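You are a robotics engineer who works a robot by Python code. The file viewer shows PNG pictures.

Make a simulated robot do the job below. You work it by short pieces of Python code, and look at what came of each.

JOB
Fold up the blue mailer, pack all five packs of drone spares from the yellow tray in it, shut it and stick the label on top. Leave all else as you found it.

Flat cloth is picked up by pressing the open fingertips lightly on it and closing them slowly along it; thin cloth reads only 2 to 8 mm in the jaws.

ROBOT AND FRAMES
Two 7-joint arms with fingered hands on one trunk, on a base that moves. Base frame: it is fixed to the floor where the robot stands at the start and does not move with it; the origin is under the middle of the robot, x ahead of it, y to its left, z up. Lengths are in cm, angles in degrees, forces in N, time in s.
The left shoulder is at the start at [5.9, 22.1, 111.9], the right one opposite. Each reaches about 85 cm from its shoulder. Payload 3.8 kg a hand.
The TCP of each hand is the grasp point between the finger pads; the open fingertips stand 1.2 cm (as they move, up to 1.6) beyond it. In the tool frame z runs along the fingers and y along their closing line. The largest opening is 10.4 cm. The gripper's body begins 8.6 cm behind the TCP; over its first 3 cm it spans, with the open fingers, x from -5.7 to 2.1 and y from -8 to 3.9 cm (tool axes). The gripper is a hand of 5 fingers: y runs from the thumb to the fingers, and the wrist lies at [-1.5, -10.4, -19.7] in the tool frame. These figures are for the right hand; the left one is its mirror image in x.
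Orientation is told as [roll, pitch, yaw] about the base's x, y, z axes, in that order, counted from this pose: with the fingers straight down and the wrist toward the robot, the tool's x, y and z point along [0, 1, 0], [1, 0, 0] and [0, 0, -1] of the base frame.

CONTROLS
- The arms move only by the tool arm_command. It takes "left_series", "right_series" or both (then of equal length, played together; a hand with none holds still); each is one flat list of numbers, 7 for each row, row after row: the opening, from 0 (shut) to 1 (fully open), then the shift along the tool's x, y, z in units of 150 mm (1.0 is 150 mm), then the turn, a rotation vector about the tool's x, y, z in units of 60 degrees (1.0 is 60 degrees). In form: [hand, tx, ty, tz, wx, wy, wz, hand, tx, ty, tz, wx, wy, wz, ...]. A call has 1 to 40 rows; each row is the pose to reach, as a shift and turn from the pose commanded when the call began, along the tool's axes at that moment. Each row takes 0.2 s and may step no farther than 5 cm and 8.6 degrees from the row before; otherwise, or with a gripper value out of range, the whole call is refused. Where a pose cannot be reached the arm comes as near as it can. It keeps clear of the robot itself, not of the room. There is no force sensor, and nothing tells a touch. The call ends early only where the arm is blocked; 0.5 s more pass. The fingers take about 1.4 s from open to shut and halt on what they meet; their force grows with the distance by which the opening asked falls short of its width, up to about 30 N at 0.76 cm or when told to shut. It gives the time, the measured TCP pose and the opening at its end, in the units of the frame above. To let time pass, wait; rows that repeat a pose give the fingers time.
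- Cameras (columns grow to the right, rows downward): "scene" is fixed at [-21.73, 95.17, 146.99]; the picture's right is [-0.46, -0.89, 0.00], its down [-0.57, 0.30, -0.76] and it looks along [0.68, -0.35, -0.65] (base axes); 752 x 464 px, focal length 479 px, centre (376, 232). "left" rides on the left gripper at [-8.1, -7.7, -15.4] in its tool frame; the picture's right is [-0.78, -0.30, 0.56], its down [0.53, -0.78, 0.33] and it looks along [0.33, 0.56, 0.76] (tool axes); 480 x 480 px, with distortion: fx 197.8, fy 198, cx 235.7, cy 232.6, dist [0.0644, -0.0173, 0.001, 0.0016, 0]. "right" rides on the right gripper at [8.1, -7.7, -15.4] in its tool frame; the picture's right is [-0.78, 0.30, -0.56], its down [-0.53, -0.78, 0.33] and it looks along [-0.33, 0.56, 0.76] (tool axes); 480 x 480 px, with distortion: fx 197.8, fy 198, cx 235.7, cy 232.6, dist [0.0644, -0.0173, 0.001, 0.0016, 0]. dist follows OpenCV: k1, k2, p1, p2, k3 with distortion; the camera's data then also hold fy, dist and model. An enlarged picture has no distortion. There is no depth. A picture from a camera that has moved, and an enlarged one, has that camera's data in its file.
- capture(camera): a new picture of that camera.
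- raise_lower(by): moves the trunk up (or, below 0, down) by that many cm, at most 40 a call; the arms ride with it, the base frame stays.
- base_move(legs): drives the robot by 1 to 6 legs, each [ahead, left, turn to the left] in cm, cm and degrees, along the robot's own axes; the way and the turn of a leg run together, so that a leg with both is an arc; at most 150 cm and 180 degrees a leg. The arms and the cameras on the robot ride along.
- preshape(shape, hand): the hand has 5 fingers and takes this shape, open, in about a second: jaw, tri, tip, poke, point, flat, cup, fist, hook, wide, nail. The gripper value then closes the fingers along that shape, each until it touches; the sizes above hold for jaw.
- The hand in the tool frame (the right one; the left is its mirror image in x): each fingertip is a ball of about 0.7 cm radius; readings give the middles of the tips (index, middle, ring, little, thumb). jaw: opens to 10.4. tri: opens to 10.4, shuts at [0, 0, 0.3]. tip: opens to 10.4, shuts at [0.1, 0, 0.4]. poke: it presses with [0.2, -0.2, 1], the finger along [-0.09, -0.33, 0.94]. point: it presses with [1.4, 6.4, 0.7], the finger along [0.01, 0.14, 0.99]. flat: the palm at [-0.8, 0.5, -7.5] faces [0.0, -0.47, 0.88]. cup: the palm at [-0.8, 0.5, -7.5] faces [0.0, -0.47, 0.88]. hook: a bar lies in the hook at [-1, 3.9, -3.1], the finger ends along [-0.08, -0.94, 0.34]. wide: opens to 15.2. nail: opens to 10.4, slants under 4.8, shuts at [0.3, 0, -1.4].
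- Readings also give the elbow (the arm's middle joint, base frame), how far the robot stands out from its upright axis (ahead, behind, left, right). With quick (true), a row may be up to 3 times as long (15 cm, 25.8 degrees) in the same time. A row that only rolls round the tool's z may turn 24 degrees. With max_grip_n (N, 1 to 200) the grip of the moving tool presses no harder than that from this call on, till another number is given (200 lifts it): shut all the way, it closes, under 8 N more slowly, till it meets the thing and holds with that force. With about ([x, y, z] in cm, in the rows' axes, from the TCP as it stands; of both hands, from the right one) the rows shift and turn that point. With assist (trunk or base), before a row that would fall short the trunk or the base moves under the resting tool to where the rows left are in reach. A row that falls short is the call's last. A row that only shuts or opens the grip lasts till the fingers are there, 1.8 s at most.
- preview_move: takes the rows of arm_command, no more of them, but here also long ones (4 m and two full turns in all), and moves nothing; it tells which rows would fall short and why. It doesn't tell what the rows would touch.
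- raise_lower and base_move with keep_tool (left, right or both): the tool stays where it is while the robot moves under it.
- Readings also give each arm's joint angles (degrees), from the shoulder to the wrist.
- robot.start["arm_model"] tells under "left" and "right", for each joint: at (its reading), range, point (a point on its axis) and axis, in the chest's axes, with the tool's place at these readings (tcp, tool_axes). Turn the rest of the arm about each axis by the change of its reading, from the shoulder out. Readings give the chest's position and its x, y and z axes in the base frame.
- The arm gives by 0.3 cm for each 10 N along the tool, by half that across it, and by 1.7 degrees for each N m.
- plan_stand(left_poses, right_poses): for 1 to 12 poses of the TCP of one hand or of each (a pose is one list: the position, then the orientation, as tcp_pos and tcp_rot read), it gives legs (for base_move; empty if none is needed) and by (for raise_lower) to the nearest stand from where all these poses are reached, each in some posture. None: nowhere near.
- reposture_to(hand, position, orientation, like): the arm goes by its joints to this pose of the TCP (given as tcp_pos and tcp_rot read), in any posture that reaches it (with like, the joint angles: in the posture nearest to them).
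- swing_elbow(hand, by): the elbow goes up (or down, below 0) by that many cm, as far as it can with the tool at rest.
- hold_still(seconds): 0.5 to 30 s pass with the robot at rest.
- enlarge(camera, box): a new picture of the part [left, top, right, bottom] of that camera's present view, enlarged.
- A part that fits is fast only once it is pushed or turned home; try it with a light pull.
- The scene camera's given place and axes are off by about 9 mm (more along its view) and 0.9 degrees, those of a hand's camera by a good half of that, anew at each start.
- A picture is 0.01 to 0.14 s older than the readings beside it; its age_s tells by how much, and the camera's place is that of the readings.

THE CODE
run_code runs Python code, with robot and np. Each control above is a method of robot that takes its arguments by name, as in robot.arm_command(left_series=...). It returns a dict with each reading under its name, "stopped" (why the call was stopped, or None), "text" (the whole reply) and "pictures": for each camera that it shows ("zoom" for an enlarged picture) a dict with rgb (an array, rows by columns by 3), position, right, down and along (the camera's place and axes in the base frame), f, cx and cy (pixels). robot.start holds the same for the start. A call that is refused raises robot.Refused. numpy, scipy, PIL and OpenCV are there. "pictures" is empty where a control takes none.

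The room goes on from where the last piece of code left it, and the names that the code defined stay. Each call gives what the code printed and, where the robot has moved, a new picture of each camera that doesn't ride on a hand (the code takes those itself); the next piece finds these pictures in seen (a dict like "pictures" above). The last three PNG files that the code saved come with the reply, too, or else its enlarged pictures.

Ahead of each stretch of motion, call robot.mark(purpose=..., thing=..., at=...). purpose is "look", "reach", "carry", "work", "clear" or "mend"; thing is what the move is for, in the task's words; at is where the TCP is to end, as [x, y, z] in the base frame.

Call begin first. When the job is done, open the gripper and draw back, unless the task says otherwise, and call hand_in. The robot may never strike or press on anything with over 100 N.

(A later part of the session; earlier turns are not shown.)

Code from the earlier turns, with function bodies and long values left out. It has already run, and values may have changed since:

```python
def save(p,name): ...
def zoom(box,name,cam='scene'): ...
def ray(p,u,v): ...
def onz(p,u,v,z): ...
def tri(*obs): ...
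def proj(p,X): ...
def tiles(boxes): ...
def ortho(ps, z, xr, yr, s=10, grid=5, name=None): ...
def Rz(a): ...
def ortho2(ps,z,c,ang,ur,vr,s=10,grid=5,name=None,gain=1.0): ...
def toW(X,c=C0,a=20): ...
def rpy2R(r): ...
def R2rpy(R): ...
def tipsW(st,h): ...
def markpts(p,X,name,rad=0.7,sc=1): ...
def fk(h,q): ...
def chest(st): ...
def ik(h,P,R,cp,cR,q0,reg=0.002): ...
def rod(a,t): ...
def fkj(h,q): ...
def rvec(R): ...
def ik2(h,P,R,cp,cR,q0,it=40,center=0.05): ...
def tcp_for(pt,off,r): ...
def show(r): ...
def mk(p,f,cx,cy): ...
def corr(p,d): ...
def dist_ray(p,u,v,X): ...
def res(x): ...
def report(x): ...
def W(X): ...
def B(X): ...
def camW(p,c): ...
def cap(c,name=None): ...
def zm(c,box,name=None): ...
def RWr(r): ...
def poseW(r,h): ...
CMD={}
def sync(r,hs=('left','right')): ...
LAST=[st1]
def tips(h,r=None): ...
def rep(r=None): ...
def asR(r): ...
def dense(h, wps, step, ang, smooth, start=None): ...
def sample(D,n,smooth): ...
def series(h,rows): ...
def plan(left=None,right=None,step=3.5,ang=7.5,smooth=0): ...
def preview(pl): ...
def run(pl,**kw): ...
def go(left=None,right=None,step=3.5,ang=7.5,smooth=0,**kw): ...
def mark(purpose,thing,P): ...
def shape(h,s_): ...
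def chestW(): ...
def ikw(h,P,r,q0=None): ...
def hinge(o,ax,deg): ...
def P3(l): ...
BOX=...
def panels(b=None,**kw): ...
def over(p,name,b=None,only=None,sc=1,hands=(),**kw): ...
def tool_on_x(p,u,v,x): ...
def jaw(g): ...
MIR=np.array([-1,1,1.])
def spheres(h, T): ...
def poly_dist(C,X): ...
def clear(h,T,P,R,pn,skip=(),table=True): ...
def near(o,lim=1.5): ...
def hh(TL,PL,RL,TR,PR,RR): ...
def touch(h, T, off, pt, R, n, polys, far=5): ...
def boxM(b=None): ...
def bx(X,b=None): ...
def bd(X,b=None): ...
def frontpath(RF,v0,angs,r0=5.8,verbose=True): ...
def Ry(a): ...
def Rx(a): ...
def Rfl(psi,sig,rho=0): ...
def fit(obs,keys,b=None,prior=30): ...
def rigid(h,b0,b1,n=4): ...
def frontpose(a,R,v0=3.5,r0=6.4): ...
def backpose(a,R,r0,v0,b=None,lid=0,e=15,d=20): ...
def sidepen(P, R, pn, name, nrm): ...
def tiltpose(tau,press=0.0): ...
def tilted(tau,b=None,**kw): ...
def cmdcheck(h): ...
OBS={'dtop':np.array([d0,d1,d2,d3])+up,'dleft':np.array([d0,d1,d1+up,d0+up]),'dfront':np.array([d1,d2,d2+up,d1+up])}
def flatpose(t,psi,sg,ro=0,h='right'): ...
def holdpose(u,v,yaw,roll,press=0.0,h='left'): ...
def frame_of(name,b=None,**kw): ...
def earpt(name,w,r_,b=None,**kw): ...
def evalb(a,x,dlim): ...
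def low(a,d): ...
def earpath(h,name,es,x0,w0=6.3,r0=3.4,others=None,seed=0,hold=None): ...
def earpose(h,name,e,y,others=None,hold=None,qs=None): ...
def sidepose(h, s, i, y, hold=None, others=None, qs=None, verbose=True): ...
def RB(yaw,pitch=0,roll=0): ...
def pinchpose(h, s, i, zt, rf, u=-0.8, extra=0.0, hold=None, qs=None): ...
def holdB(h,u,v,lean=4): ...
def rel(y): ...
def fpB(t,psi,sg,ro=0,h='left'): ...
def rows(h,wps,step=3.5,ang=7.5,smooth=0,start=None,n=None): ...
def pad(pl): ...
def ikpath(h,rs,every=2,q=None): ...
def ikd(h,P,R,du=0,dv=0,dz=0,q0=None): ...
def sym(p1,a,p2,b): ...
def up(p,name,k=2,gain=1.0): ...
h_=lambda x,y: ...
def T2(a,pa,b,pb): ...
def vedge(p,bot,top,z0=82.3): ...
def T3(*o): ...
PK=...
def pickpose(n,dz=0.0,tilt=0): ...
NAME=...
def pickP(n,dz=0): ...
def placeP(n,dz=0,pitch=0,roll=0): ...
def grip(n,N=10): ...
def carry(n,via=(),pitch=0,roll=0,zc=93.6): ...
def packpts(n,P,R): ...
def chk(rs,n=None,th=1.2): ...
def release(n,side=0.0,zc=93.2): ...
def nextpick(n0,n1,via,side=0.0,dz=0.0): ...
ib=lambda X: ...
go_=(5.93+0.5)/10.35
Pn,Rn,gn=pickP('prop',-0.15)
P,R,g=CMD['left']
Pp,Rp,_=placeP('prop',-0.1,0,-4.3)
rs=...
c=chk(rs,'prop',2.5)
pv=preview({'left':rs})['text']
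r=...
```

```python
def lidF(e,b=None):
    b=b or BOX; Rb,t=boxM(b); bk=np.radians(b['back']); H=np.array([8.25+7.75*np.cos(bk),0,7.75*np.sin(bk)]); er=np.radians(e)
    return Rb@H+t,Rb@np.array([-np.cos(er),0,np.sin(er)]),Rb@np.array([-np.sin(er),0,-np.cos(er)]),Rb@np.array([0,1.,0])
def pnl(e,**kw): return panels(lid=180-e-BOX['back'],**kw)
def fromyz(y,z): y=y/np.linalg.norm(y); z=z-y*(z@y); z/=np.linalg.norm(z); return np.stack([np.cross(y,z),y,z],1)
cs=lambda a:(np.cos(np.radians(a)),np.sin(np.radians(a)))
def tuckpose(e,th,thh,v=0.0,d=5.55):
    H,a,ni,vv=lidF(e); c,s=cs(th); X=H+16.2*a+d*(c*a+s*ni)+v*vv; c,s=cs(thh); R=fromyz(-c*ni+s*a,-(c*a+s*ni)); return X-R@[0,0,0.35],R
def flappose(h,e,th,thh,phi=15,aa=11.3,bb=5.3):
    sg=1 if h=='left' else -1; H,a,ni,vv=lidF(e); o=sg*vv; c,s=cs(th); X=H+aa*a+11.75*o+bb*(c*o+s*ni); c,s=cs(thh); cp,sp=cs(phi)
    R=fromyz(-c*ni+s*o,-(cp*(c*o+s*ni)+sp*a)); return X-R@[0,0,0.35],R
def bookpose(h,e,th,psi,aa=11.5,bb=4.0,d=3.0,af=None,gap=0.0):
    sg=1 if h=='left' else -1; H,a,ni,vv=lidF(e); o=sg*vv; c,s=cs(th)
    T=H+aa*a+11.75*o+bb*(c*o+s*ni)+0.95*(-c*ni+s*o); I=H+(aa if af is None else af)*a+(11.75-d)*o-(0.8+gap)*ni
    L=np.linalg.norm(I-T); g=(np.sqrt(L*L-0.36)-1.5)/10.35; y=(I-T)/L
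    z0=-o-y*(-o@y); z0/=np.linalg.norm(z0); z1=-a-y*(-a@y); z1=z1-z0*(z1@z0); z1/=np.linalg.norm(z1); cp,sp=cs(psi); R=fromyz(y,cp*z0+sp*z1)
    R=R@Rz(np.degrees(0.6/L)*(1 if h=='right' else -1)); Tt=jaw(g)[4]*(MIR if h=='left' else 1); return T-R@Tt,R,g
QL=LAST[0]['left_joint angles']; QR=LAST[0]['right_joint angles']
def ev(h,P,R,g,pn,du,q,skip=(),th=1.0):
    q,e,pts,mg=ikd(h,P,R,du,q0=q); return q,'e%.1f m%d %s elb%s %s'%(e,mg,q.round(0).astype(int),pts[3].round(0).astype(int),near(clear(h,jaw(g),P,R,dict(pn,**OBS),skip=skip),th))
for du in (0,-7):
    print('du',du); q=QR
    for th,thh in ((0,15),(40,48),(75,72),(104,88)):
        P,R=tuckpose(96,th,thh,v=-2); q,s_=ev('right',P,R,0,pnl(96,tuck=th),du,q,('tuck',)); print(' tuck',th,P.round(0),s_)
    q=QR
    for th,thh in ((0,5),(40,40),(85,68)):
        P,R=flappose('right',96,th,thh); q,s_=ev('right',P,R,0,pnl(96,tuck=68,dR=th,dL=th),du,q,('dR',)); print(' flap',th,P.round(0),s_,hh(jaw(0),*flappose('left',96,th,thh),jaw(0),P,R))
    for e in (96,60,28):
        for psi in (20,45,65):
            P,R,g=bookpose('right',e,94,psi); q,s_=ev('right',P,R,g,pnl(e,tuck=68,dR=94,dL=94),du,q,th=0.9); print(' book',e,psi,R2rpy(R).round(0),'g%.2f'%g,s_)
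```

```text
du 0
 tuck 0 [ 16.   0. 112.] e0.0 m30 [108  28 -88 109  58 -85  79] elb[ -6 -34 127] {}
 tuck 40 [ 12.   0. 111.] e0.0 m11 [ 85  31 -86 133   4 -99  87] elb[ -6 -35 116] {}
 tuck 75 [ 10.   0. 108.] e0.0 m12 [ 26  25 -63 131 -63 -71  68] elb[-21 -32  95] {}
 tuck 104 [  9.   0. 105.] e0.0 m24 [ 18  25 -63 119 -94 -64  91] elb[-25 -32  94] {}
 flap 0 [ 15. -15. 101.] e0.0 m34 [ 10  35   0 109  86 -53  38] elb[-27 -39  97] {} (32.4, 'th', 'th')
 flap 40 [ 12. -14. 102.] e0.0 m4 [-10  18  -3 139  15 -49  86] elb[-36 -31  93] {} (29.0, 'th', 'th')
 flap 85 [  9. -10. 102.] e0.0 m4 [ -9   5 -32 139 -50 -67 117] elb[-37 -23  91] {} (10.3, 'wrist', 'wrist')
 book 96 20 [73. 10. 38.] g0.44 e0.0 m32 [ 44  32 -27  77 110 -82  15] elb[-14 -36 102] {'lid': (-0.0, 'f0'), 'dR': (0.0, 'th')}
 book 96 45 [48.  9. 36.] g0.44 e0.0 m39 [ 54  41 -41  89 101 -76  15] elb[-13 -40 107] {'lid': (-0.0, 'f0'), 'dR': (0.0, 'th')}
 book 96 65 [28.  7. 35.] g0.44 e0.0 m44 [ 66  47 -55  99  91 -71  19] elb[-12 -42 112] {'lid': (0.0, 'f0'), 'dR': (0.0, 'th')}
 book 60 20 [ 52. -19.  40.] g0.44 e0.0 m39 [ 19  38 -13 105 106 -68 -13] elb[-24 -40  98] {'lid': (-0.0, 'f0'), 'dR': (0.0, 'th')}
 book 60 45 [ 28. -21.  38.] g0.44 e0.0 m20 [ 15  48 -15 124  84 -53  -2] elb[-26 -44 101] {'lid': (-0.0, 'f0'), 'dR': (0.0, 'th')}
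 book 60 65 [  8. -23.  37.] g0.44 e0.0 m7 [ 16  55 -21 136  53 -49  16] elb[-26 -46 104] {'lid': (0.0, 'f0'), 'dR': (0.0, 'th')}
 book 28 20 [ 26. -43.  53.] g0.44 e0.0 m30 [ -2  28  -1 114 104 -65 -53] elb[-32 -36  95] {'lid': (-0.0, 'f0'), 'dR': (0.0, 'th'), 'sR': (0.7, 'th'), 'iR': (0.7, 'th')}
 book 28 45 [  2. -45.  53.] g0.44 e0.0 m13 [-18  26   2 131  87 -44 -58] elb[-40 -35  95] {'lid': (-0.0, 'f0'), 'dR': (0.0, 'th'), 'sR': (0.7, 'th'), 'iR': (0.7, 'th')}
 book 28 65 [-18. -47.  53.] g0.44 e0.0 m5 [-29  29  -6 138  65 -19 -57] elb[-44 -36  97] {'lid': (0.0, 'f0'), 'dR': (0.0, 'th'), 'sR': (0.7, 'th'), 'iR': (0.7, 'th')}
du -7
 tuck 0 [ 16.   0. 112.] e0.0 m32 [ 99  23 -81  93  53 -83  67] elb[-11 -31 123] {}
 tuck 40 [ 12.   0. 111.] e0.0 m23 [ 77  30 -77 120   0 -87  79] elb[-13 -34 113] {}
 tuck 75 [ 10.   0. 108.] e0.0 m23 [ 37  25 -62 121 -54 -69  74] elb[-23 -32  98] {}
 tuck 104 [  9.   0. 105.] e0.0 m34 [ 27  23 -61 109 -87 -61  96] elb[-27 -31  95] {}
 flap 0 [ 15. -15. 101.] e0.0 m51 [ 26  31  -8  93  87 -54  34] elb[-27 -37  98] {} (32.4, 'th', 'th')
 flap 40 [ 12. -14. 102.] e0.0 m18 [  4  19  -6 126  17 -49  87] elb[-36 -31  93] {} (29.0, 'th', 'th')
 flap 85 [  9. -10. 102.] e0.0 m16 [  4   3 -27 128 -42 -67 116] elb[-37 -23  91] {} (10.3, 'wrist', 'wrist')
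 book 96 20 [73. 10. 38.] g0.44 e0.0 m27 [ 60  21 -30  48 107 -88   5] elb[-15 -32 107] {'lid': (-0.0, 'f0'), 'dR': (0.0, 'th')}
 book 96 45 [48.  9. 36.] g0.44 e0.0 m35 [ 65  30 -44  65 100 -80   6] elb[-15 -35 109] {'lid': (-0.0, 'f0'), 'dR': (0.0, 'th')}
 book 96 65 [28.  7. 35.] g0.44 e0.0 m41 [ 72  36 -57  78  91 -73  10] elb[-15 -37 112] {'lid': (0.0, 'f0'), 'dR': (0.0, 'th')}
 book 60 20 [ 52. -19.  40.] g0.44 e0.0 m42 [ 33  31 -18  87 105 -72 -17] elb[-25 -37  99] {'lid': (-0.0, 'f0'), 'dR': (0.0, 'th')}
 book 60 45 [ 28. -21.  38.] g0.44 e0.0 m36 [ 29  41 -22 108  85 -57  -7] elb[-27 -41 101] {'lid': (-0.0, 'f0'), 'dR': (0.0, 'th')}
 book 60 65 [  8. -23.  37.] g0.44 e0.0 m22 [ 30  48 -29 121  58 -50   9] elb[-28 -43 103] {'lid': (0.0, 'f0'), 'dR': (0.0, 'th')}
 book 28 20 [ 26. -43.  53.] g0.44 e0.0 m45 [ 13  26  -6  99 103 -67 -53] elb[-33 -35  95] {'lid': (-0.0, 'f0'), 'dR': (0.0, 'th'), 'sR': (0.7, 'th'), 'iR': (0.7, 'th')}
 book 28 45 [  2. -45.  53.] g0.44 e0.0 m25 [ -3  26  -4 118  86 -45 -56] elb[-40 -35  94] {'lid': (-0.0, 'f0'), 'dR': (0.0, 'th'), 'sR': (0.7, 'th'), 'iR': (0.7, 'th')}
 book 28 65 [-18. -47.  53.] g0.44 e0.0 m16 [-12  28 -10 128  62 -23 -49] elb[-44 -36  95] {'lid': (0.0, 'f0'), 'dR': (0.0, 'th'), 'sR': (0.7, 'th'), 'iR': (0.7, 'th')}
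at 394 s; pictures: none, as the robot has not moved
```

```python
P,R,g=CMD['left']; go_=(4.0+0.6)/10.35; P2=P-[0,0,0.15]
top=np.array([4.5,2.5,101.]); Rt=RB(0,12)
rs=[(P2,R,go_),(P2,R,go_)]+rows('left',[(P+[-0.2,0,2.2],R,go_,1.2),(top,Rt,0.5,3.2)],start=(P2,R,go_))
c=chk(rs,th=3.0); print(len(rs),c); pv=preview({'left':rs})['text']; print(pv[:40])
if 'every row' in pv:
    mark('clear',NAME['prop'],top); r=run({'left':rs}); pk=zm('left',[130,130,400,400],'z_a.png')
    mark('reach','tuck flap of the mailer',top-[7,0,0])
    r=robot.base_move(legs=[[-7,0,0]]); LAST[0]=r; print(r['stopped']); sync(r); rep(r); print(cmdcheck('left'),cmdcheck('right'),chestW()[0])
    zb=zm('scene',[130,60,430,380]); over(zb,'z_b.png',only=('front','back','lid','tuck','dL','dR','sL','sR'),sc=2); pr_=cap('right'); over(pr_,'z_c.png',only=('front','back','lid','tuck','dL','dR','sL','sR'),sc=2)
```

```text
9 {'back': (1.7, 'f1'), 'lid': (1.8, 'f1')}
9 rows: every row is in reach
left fingertips at the last pose, as now bent (base frame): [[42.9, 78.1, 100.2], [42.2, 79.7, 100.3], [41.5, 81.2, 100.6], [40.9, 82.5, 101.8], [38.2, 76.6, 101.4]]
every row is in reach
left fingertips at
None
left [ -1.88   2.32 101.16] [-0.1 11.9  2.5] err [0. 0. 0.] 0.0 w 5.17 jaw q [  62   24  -55  121   44 -115   72] elb [-15.  32. 107.]
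right [ -4.62 -28.87 103.1 ] [-0.1 14.9 24.9] err [0. 0. 0.] 0.0 w 9.65 jaw q [ 21  74  -2 129  80 -90  15] elb [-34. -50. 113.]
t 400.5 stopped None
(array([-0.15,  0.07,  0.19]), np.float64(0.11080122716767846)) (array([-0.3 ,  0.02,  0.12]), np.float64(0.1479060979111196)) [-42.77  -0.26 120.8 ]
at 401 s; pictures: scene, z_a.png, z_b.png, z_c.png
```

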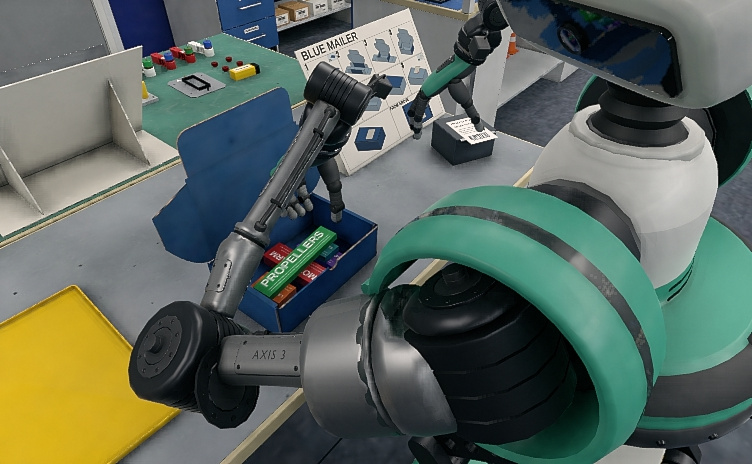

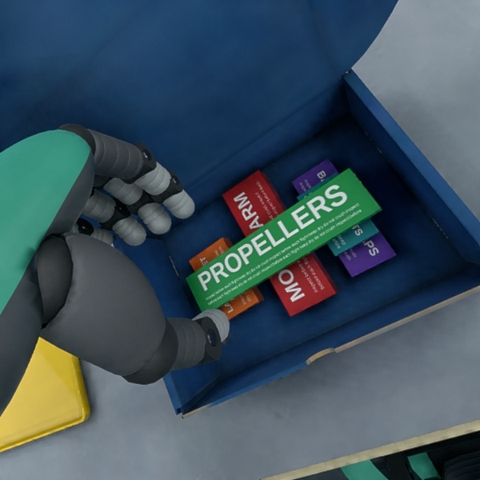

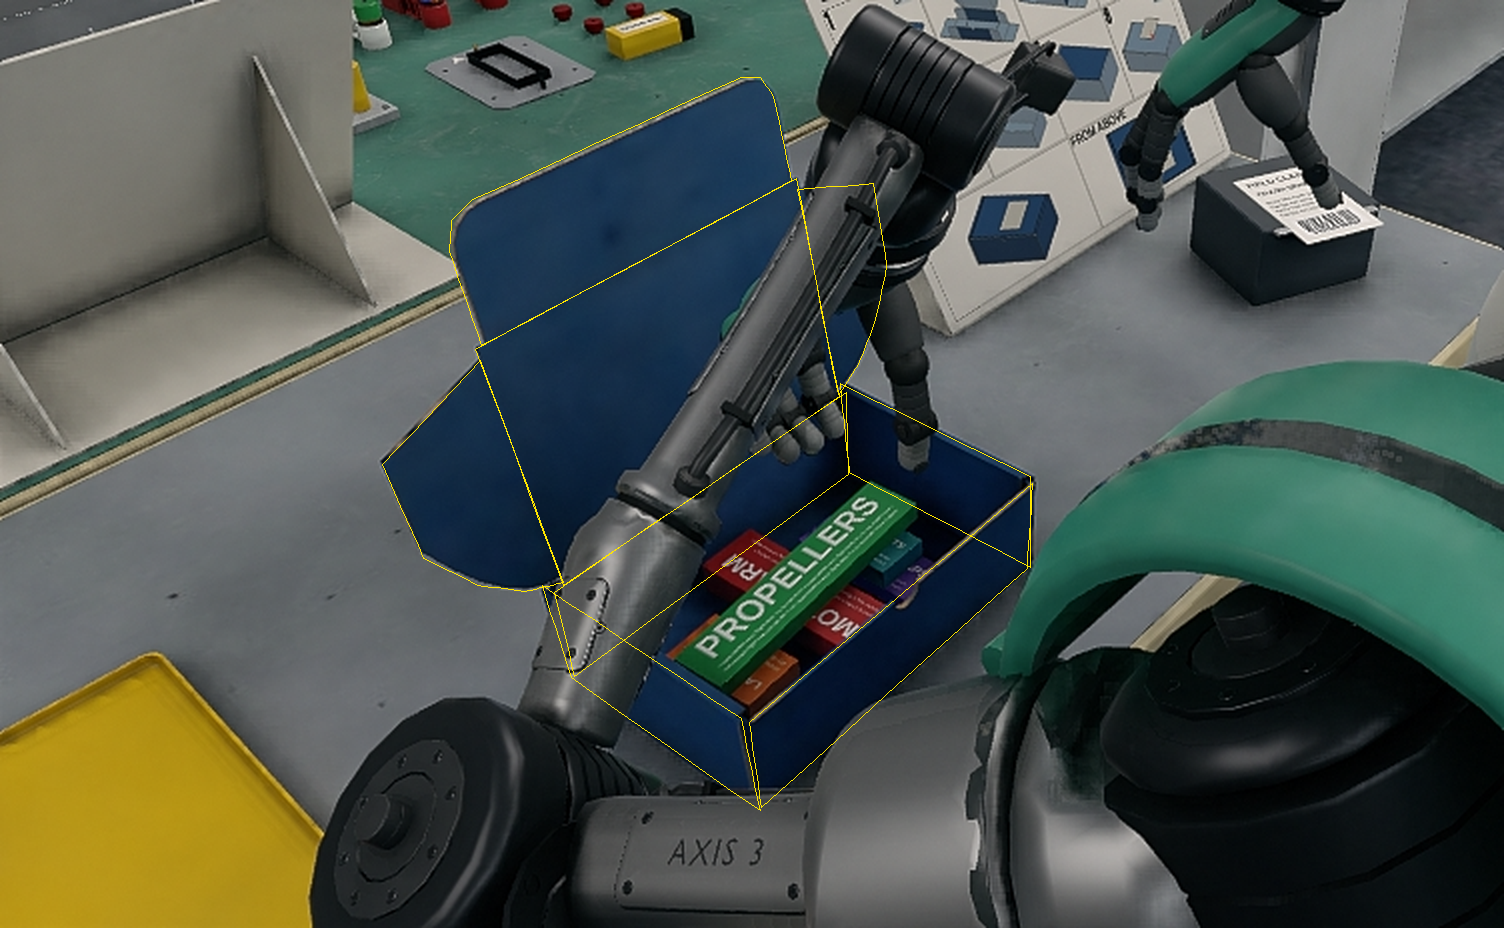

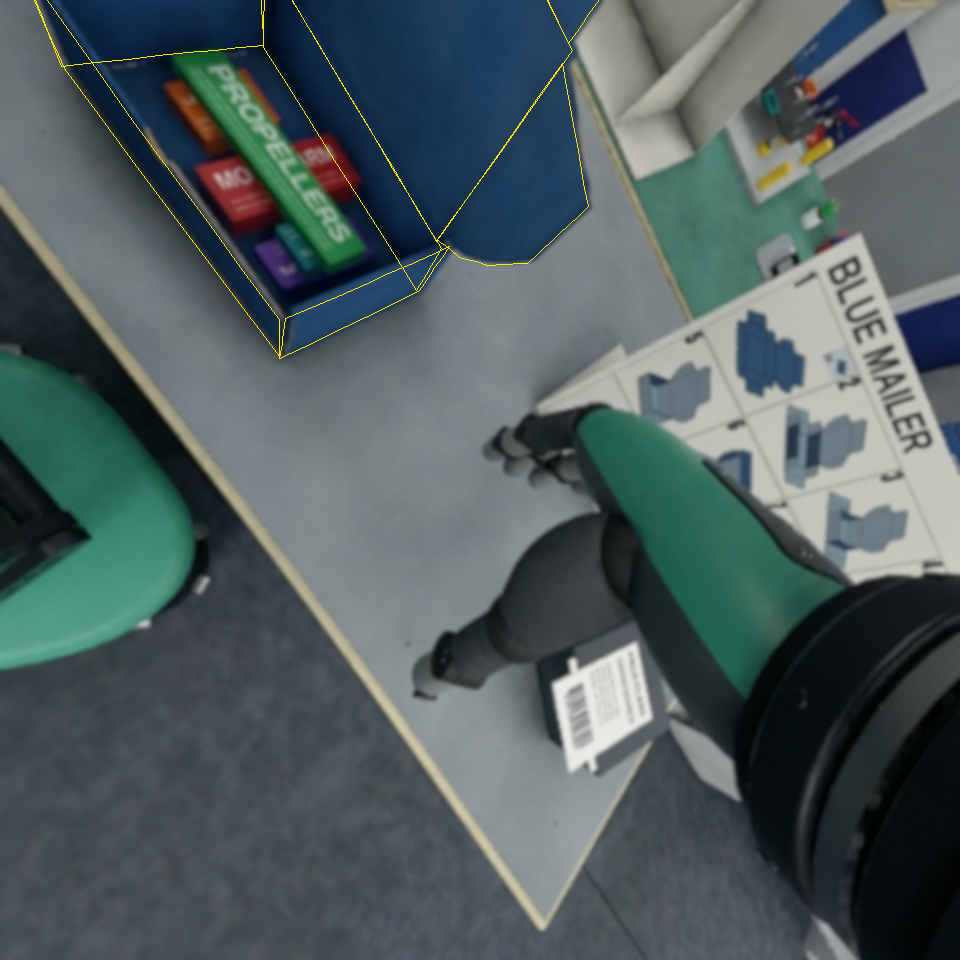

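```python
def fixcmd():
    for h in ('left','right'): CMD[h][0]=CMD[h][0]+cmdcheck(h)[0]
fixcmd(); BOX.update(u=5.65,v=1.75)
def tuckpose(e,th,thh,v=0.0,d=5.55,phi=0,h='left'):
    H,a,ni,vv=lidF(e); c,s=cs(th); X=H+16.2*a+d*(c*a+s*ni)+v*vv; c,s=cs(thh); cp,sp=cs(phi); o=vv*(1 if h=='left' else -1)
    R=fromyz(-c*ni+s*a,-(cp*(c*a+s*ni)+sp*o)); return X-R@[0,0,0.35],R
E0=180-BOX['back']-BOX['lid']; print(E0)
for phi in (0,25):
    P0,R0=tuckpose(E0,0,20,0,5.6,phi)
    app=rows('left',[(np.array([5.5,2.0,112.5]),RB(0,22,-phi*0.7),0.45),(P0-4.2*R0[:,2]+[-1.0,0,0.3],R0,0.4),(P0-2*R0[:,2]+[0.3,0,0],R0,0.35,1.5),(P0,R0,0.3,1.2)])
    arc=[(*tuckpose(E0,th,thh,0,5.55,phi),0.0) for th,thh in zip(np.linspace(0,104,15)[1:],np.linspace(20,88,15)[1:])]
    print(phi,chk(app,th=2)); print(preview({'left':app+[(P0,R0,0.15),(P0,R0,0)]+arc})['text'][:300])
    q=None
    for P_,R_,_ in (app+arc)[::4]+arc[-1:]:
        q,e,pts,mg=ikw('left',P_,R_,q); print('  ',P_.round(0),q.round(0),round(e,1),int(mg),pts[3].round(0))
```

```text
96.14999999999999
0 {'tuck': (1.1, 'f3')}
29 rows: every row is in reach
left fingertips at the last pose, as now bent (base frame): [[46.1, 78.7, 108.5], [45.3, 80.2, 108.5], [44.3, 81.6, 108.6], [42.6, 82.4, 109.0], [44.9, 78.8, 102.0]]
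every row is in reach
left fingertips at the last pose, as now bent (base frame): [[46.1, 78.7, 108.5], [45.3, 80.2, 108.5], [44.3, 81.6, 108.6], [42.6, 82.4, 109.0], [44.9, 78.8, 102.0]]
   [ -0.   2. 104.] [103.  34. -89. 115.  76. -89.  84.] 0.0 25 [-13.  36. 124.]
   [  7.   2. 113.] [116.  26. -92.  93.  89. -89.  69.] 0.0 26 [-13.  32. 130.]
   [ 13.   2. 116.] [114.  29. -91. 102.  60. -83.  77.] 0.0 32 [-13.  33. 129.]
   [ 16.   2. 112.] [106.  29. -89. 100.  51. -81.  77.] 0.0 34 [-12.  33. 126.]
   [ 13.   2. 111.] [ 97.  33. -89. 118.  22. -88.  88.] 0.0 26 [-13.  35. 122.]
   [ 10.   2. 110.] [ 68.  32. -80. 125. -21. -91.  81.] 0.0 18 [-15.  35. 109.]
   [  9.   2. 107.] [ 39.  29. -69. 119. -65. -75.  83.] 0.0 25 [-23.  33.  99.]
   [  9.   2. 105.] [ 29.  25. -63. 111. -85. -68.  93.] 0.0 33 [-27.  32.  96.]
25 {'tuck': (0.6, 'f2')}
29 rows: every row is in reach
left fingertips at the last pose, as now bent (base frame): [[45.8, 78.6, 108.6], [45.7, 80.3, 108.5], [45.4, 82.0, 108.4], [44.2, 83.4, 108.7], [44.9, 78.8, 102.0]]
every row is in reach
left fingertips at the last pose, as now bent (base frame): [[45.8, 78.6, 108.6], [45.7, 80.3, 108.5], [45.4, 82.0, 108.4], [44.2, 83.4, 108.7], [44.9, 78.8, 102.0]]
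   [ -0.   2. 104.] [ 99.  36. -85. 117.  74. -89.  85.] 0.0 26 [-14.  37. 123.]
   [  7.   2. 113.] [105.  38. -81. 101.  86. -80.  75.] 0.0 34 [-15.  38. 125.]
   [ 13.   4. 116.] [ 97.  46. -76. 111.  58. -65.  79.] 0.0 32 [-17.  41. 122.]
   [ 16.   2. 112.] [ 89.  42. -74. 108.  49. -63.  79.] 0.0 36 [-15.  39. 119.]
   [ 13.   2. 111.] [ 74.  47. -70. 124.  17. -62.  88.] 0.0 20 [-18.  41. 114.]
   [ 10.   2. 110.] [ 52.  47. -64. 130. -22. -56.  93.] 0.0 14 [-22.  41. 106.]
   [  9.   2. 107.] [ 31.  42. -58. 122. -68. -46. 108.] 0.0 21 [-27.  40. 100.]
   [  9.   2. 105.] [ 30.  40. -61. 114. -90. -48. 123.] 0.0 29 [-27.  39.  99.]
at 404 s; pictures: scene
```

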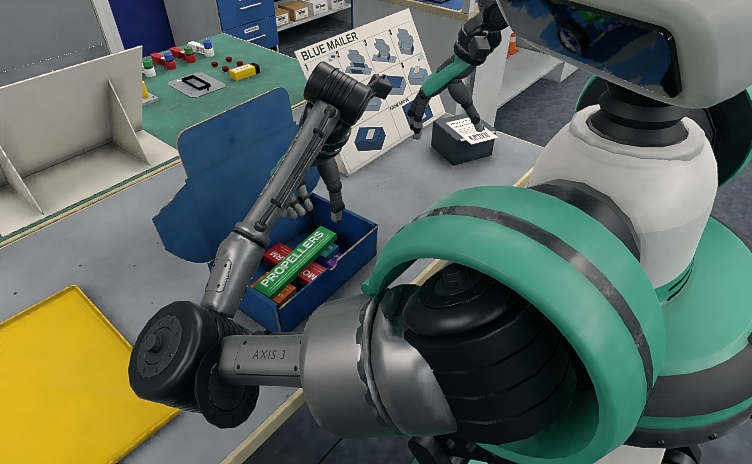

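```python
PHI=10
P0,R0=tuckpose(E0,0,14,0,5.6,PHI)
app=rows('left',[(np.array([5.5,2.0,113.]),RB(0,18,-7),0.45),(P0-4.8*R0[:,2]+[-1.2,0,0.3],R0,0.4),(P0-2.3*R0[:,2]+[0.3,0,0],R0,0.35,1.5),(P0,R0,0.3,1.2)])
Pf,Rf=flappose('right',E0,0,5)
rr=rows('right',[(np.array([5,-27,103.]),None,0.7),(Pf-5.0*Rf[:,2],Rf,0.45)],smooth=0); 
rr=rows('right',[(Pf-5.0*Rf[:,2],Rf,0.45)],n=max(len(app),11))
pl=pad({'left':app,'right':rr}); print(len(app),chk(app,th=2))
m={}
for P_,R_,g_ in rr:
    for k,v in clear('right',jaw(g_),P_,R_,dict(panels(),**OBS)).items():
        if v[0]<m.get(k,(6,))[0]: m[k]=v
print(m, np.degrees(np.linalg.norm(rvec(Rf@CMD['right'][1].T))))
pv=preview(pl)['text']; print(pv[:40])
if 'every row' in pv and min([v[0] for v in m.values()]+[9])>1.5:
    mark('reach','tuck flap of the mailer',P0); r=run(pl)
    r=run({'left':[(P0,R0,0.0)]*3},max_grip_n=30); rep(r); print(r['left_fingertips'])
    pr_=cap('right'); over(pr_,'z_c.png',only=('front','back','lid','tuck','dL','dR','sL','sR'),sc=2); pl_=cap('left'); over(pl_,'z_a.png',only=('front','back','lid','tuck','dL','dR','sL','sR'),sc=2)
```

```text
12 {'tuck': (1.3, 'f3')}
{'dR': (3.2, 'f0')} 83.808121986541
12 rows: every row is in reach
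left fingertips at the last pose, as now bent (base frame): [[54.1, 82.4, 112.1], [53.4, 84.0, 111.9], [52.6, 85.5, 111.9], [52.0, 87.0, 112.9], [47.9, 80.2, 111.2]]
right fingertips at the last pose, as now bent (base frame): [[64.3, 63.4, 102.6], [64.4, 63.1, 100.9], [64.5, 62.3, 99.5], [65.0, 60.0, 98.5], [53.5, 59.1, 103.2]]
every row is in reach
left fingertips at
left [ 15.53   2.06 111.92] [-9.9 -7.9  2. ] err [-0.01 -0.16 -0.02] 0.4 w 0.03 jaw q [ 87  29 -66  98  48 -84  67] elb [-12.  34. 118.]
right [ 15.18 -20.2  102.47] [74.4  6.  -2.4] err [ 0.08 -0.13 -0.11] 0.3 w 4.59 jaw q [ 26  34  -3  89  93 -59  30] elb [-27. -39.  99.]
t 411.7 stopped None
[[-0.64, 0.43, 0.44], [1.16, 0.48, 0.37], [2.76, 0.52, 0.0], [4.24, 0.6, -1.18], [0.09, -0.66, 0.25]]
at 412 s; pictures: scene, z_c.png, z_a.png
```

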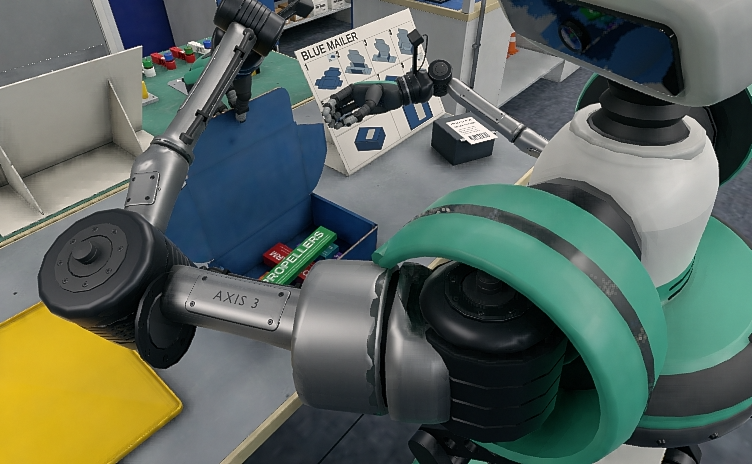

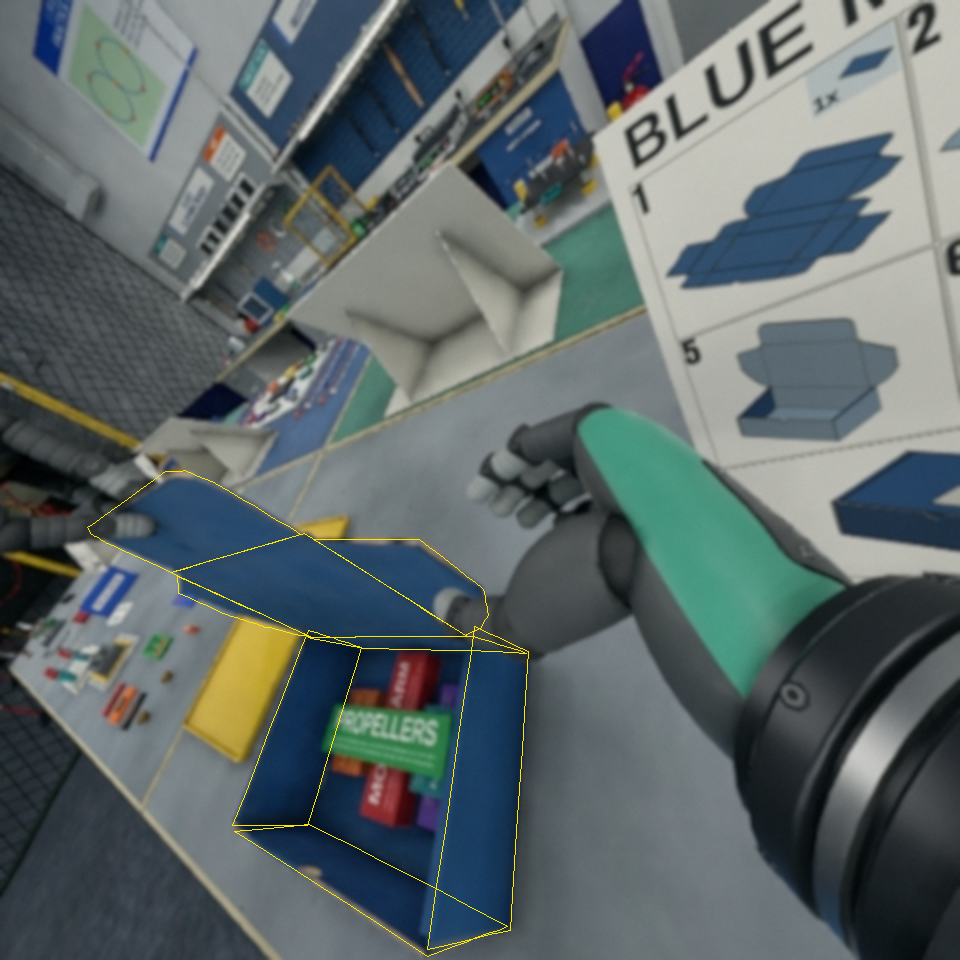

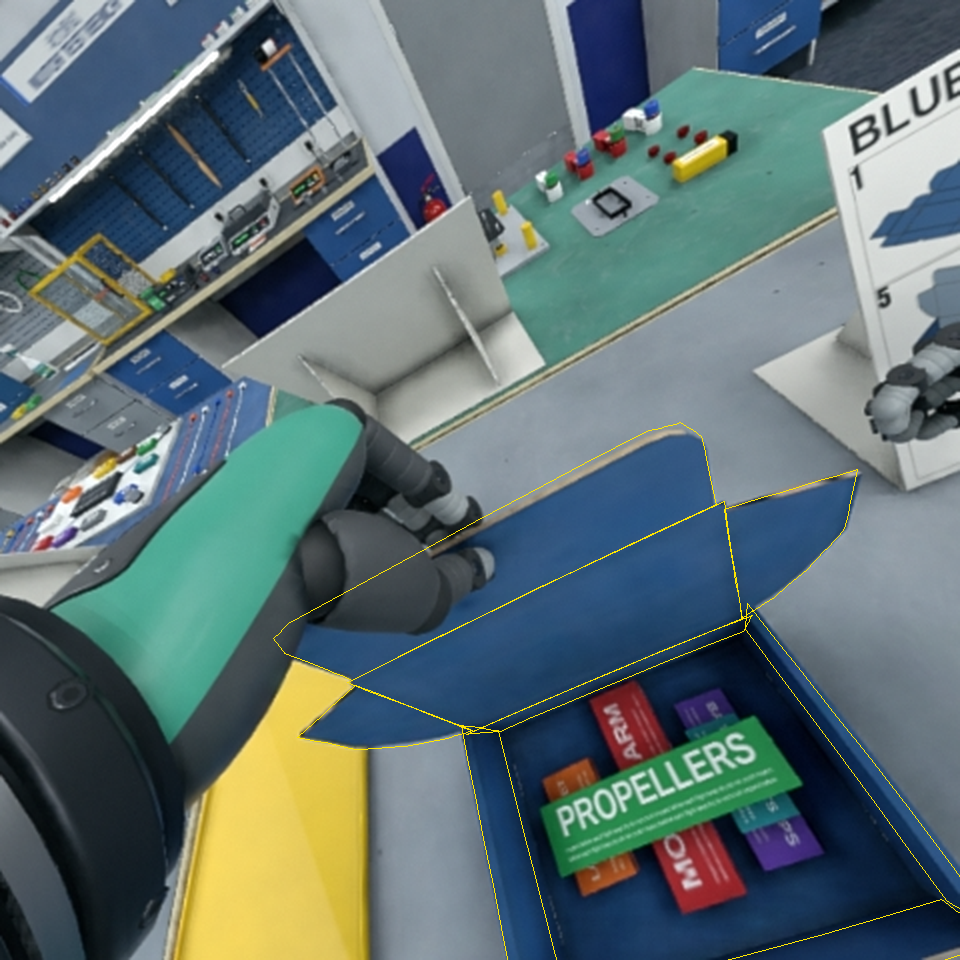

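```python
TH=lambda th:np.interp(th,[0,30,60,104],[14,42,64,88])
arc=[(*tuckpose(E0,th,TH(th),0,5.6,PHI),0.0) for th in (5,11,18,25,32,40,48,56)]
mark('work','tuck flap of the mailer',tuckpose(E0,104,88,0,5.6,PHI)[0]); r=run({'left':arc}); rep(r); print(r['left_fingertips'])
S=('front','back','lid','tuck','dL','dR','sL','sR')
pr_=cap('right'); over(pr_,'z_c.png',only=S,sc=2,tuck=56); pl_=cap('left'); over(pl_,'z_a.png',only=S,sc=2,tuck=56)
```

```text
left [ 10.08   1.79 110.3 ] [ -9.3 -55.3   1.6] err [-0.35 -0.22  0.46] 0.6 w 0.03 jaw q [ 75  40 -86 128 -20 -81  94] elb [-16.  39. 112.]
right [ 15.17 -20.25 102.59] [74.4  6.  -2.4] err [ 0.07 -0.18  0.01] 0.3 w 4.59 jaw q [ 26  34  -3  89  93 -59  30] elb [-28. -38.  99.]
t 413.8 stopped None
[[-0.5, 0.52, 0.48], [0.96, 0.52, 0.28], [2.66, 0.42, 0.01], [4.17, 0.43, -1.24], [-0.05, -0.6, 0.11]]
at 414 s; pictures: scene, z_c.png, z_a.png
```

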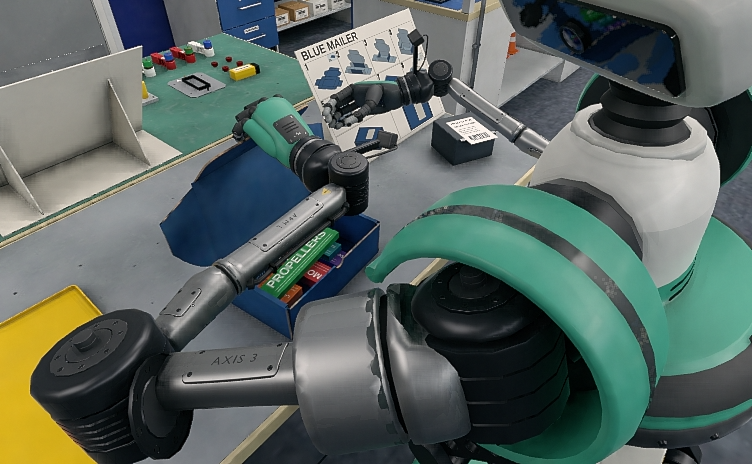

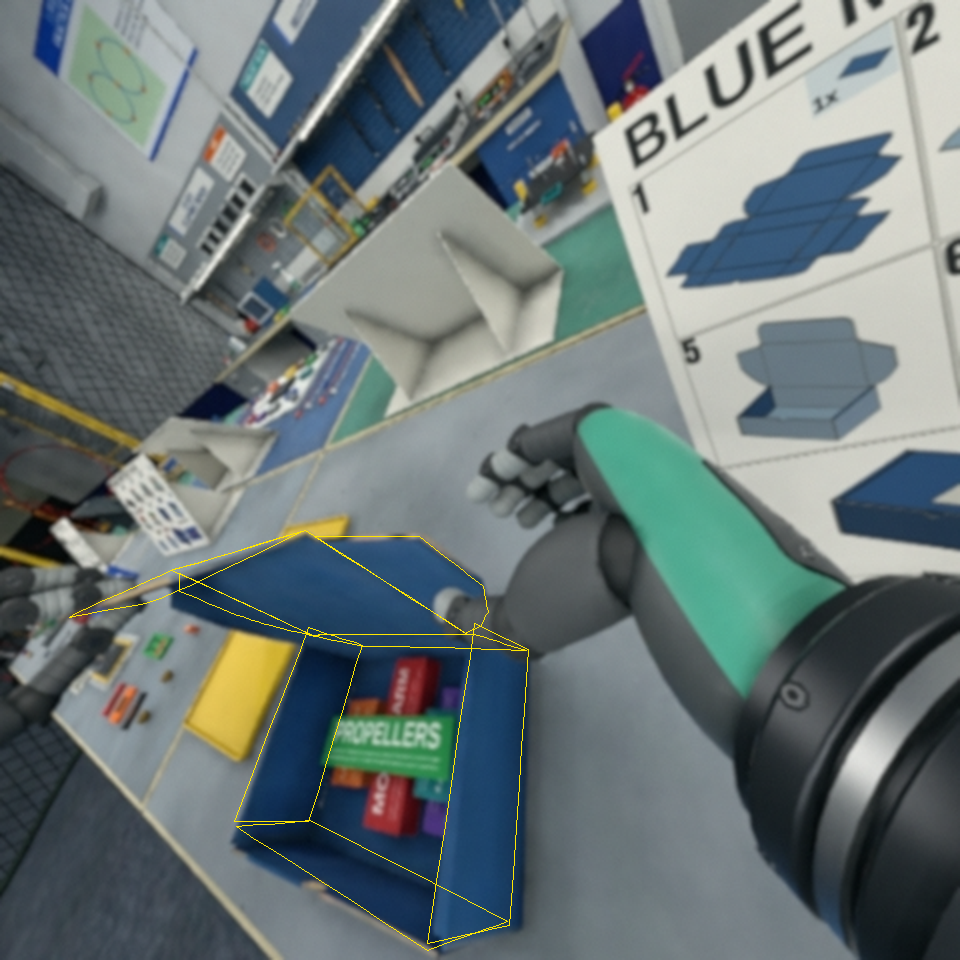

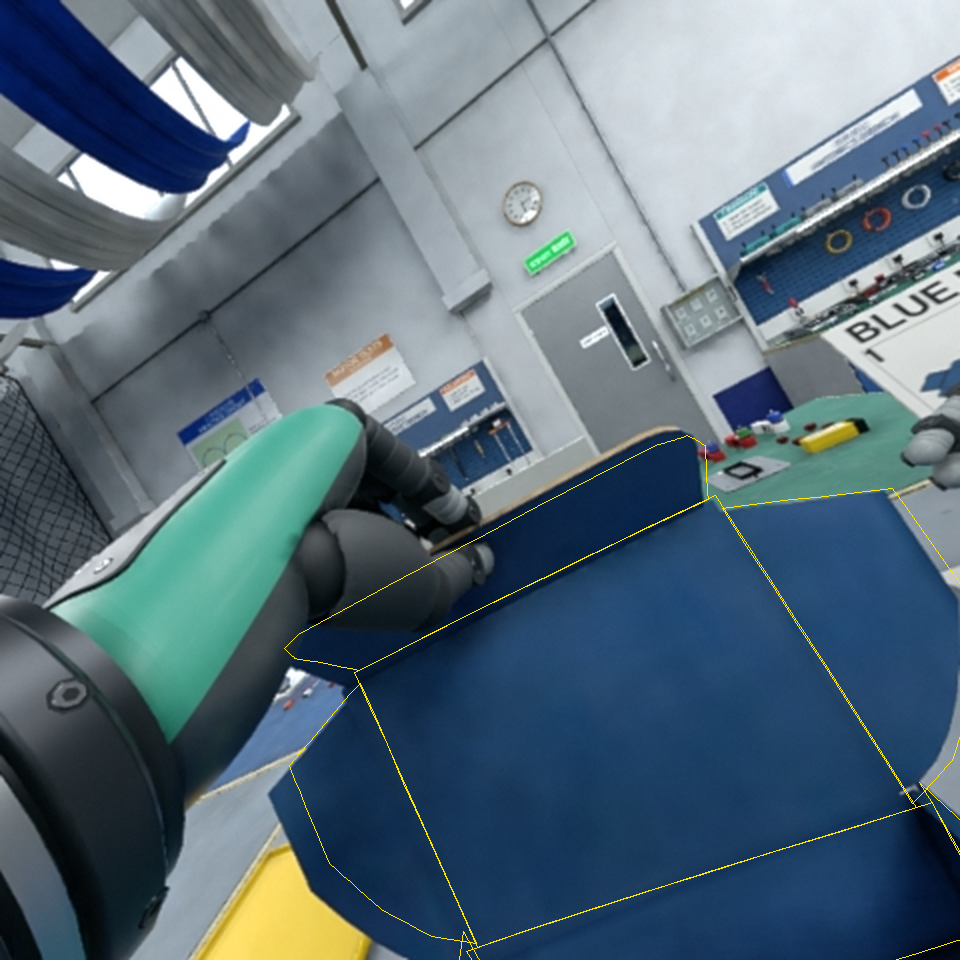

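```python
zb=zm('scene',[130,60,430,380]); up(zb,'z_b.png',2,1.3); zr=zm('right',[60,240,300,480]); up(zr,'z_c.png',2,1.3)
```

```text
at 414 s; pictures: z_b.png, z_c.png
```

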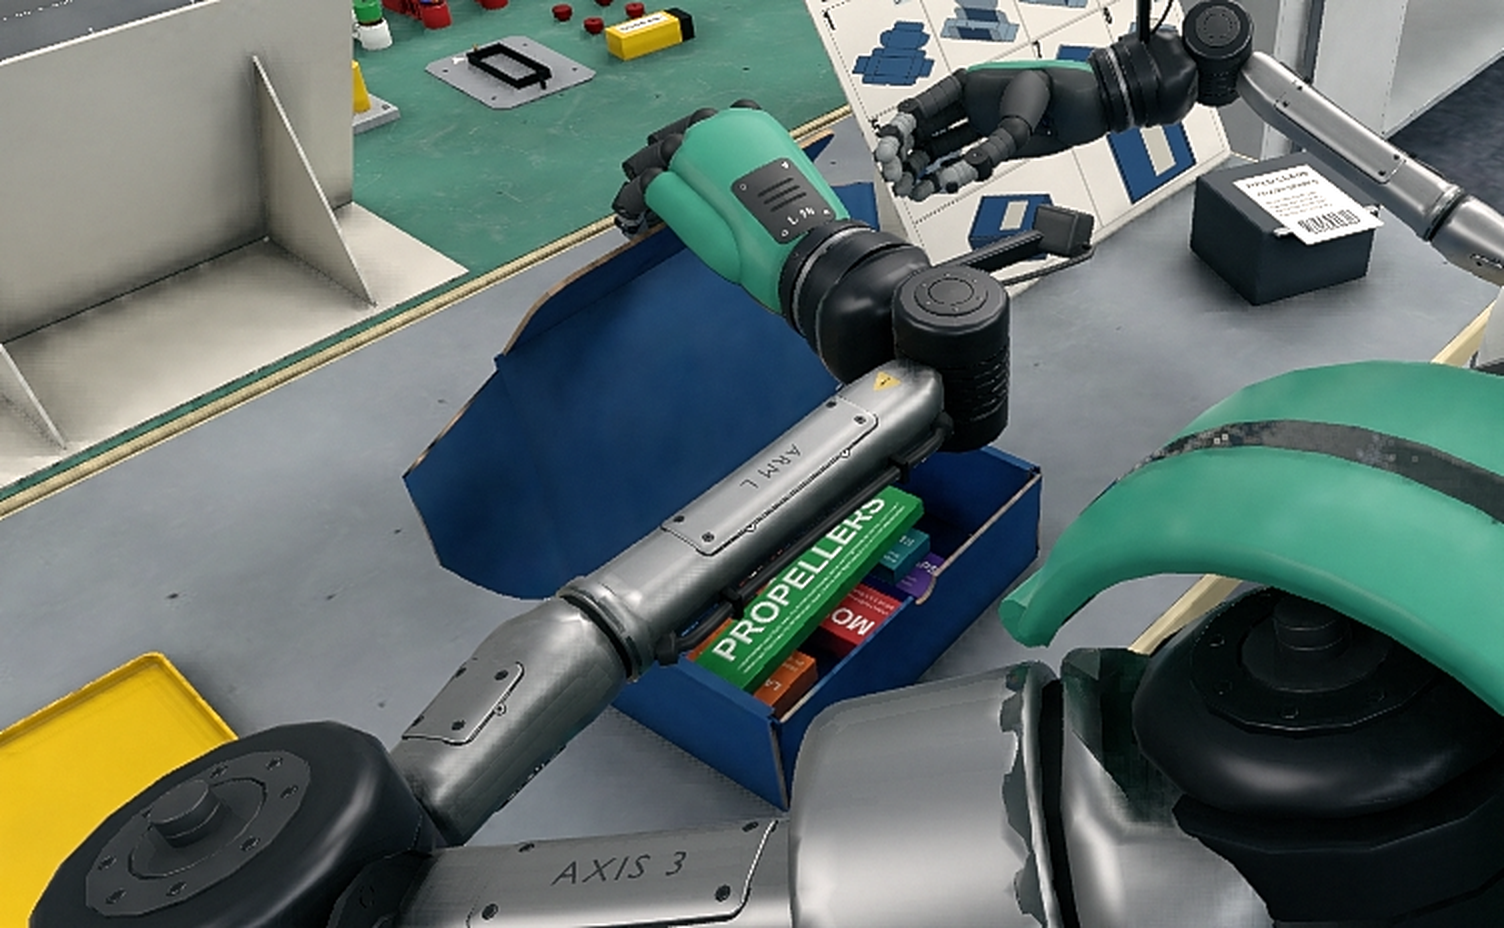

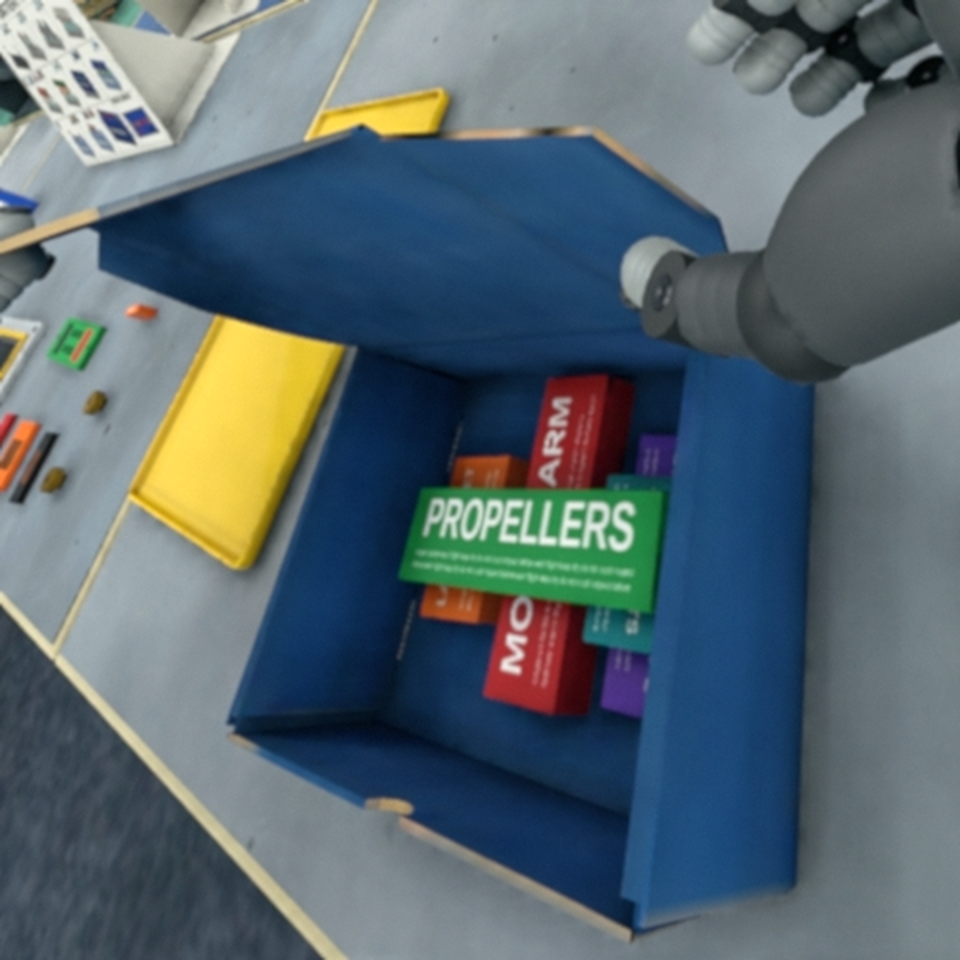

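```python
def fit2(pairs,keys,b=None):
    return fit([(p,n,i,x/2,y/2) for p,l in pairs for n,i,x,y in l],keys,b)
f_=fit2([(zb,[('front',2,781,718),('front',1,1038,473),('base',3,783,810),('base',0,1036,558),('lid',2,497,358),('dL',4,404,478),('dR',4,874,183),('tuck',3,835,133)]),
 (zr,[('front',2,230,737),('front',1,632,938),('base',0,795,885),('lid',1,362,128),('dR',4,592,133),('dL',4,100,268)])],['u','v','yaw','tilt','front','back','lid','tuck','dL','dR'])
```

```text
{'u': 5.16, 'v': 1.23, 'yaw': 5.33, 'tilt': -0.26, 'front': 86.34, 'back': 95.64, 'lid': -10.2, 'tuck': 48.48, 'dL': -1.28, 'dR': -2.94} res [0.11 0.24 0.3  0.03 0.05 0.13 0.06 0.37 0.17 0.05 0.15 0.2  0.05 0.04]
at 414 s; pictures: none, as the robot has not moved
```

```python
BOX.update(f_,tilt=0); E0=180-BOX['back']-BOX['lid']
H,a,ni,vv=lidF(E0); Pm,Rm=poseW(LAST[0],'left'); X=Pm+Rm@[0,0,0.35]-(H+16.2*a); d_=np.hypot(X@a,X@ni); print(E0,d_,np.degrees(np.arctan2(X@ni,X@a)),X@vv)
v_=float(X@vv)
arc=[(*tuckpose(E0+de,th,TH(th)+de*0,v_,d_,PHI),0.0) for th,de in ((62,0.5),(70,1),(78,1.5),(86,2),(94,2),(101,2),(106,2))]
print(np.round([np.linalg.norm(b[0]-a_[0]) for a_,b in zip([CMD['left']]+arc,arc)],1),np.round([np.degrees(np.linalg.norm(rvec(b[1]@a_[1].T))) for a_,b in zip([CMD['left']]+arc,arc)],1))
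print(near(clear('left',jaw(0),*arc[-1][:2],pnl(E0+2,tuck=106),skip=('tuck',)),3))
r=run({'left':arc}); rep(r); print(r['left_fingertips'])
zr=zm('right',[60,240,300,480]); over(zr,'z_c.png',only=S,sc=2,tuck=106,lid=BOX['lid']-2)
```

```text
94.56 5.375120643060664 45.79483259183082 0.028305340084731206
[1.4 0.7 0.7 0.7 0.8 0.7 0.5] [5.9 3.9 3.9 3.9 4.4 3.8 1.6]
{}
left [  8.62   1.57 105.49] [ -8.4 -82.2   3.4] err [-0.21 -0.09  0.31] 0.9 w 0.03 jaw q [  68   34 -103  114  -63  -91  108] elb [-16.  36. 108.]
right [ 15.18 -20.16 102.56] [74.5  5.7 -2.4] err [ 0.08 -0.09 -0.02] 0.5 w 4.59 jaw q [ 26  35  -3  90  92 -59  30] elb [-27. -39.  99.]
t 415.6 stopped None
[[-0.56, 0.4, 0.41], [1.1, 0.48, 0.25], [2.7, 0.49, 0.01], [4.27, 0.32, -1.18], [0.07, -0.89, 0.34]]
at 416 s; pictures: scene, z_c.png
```

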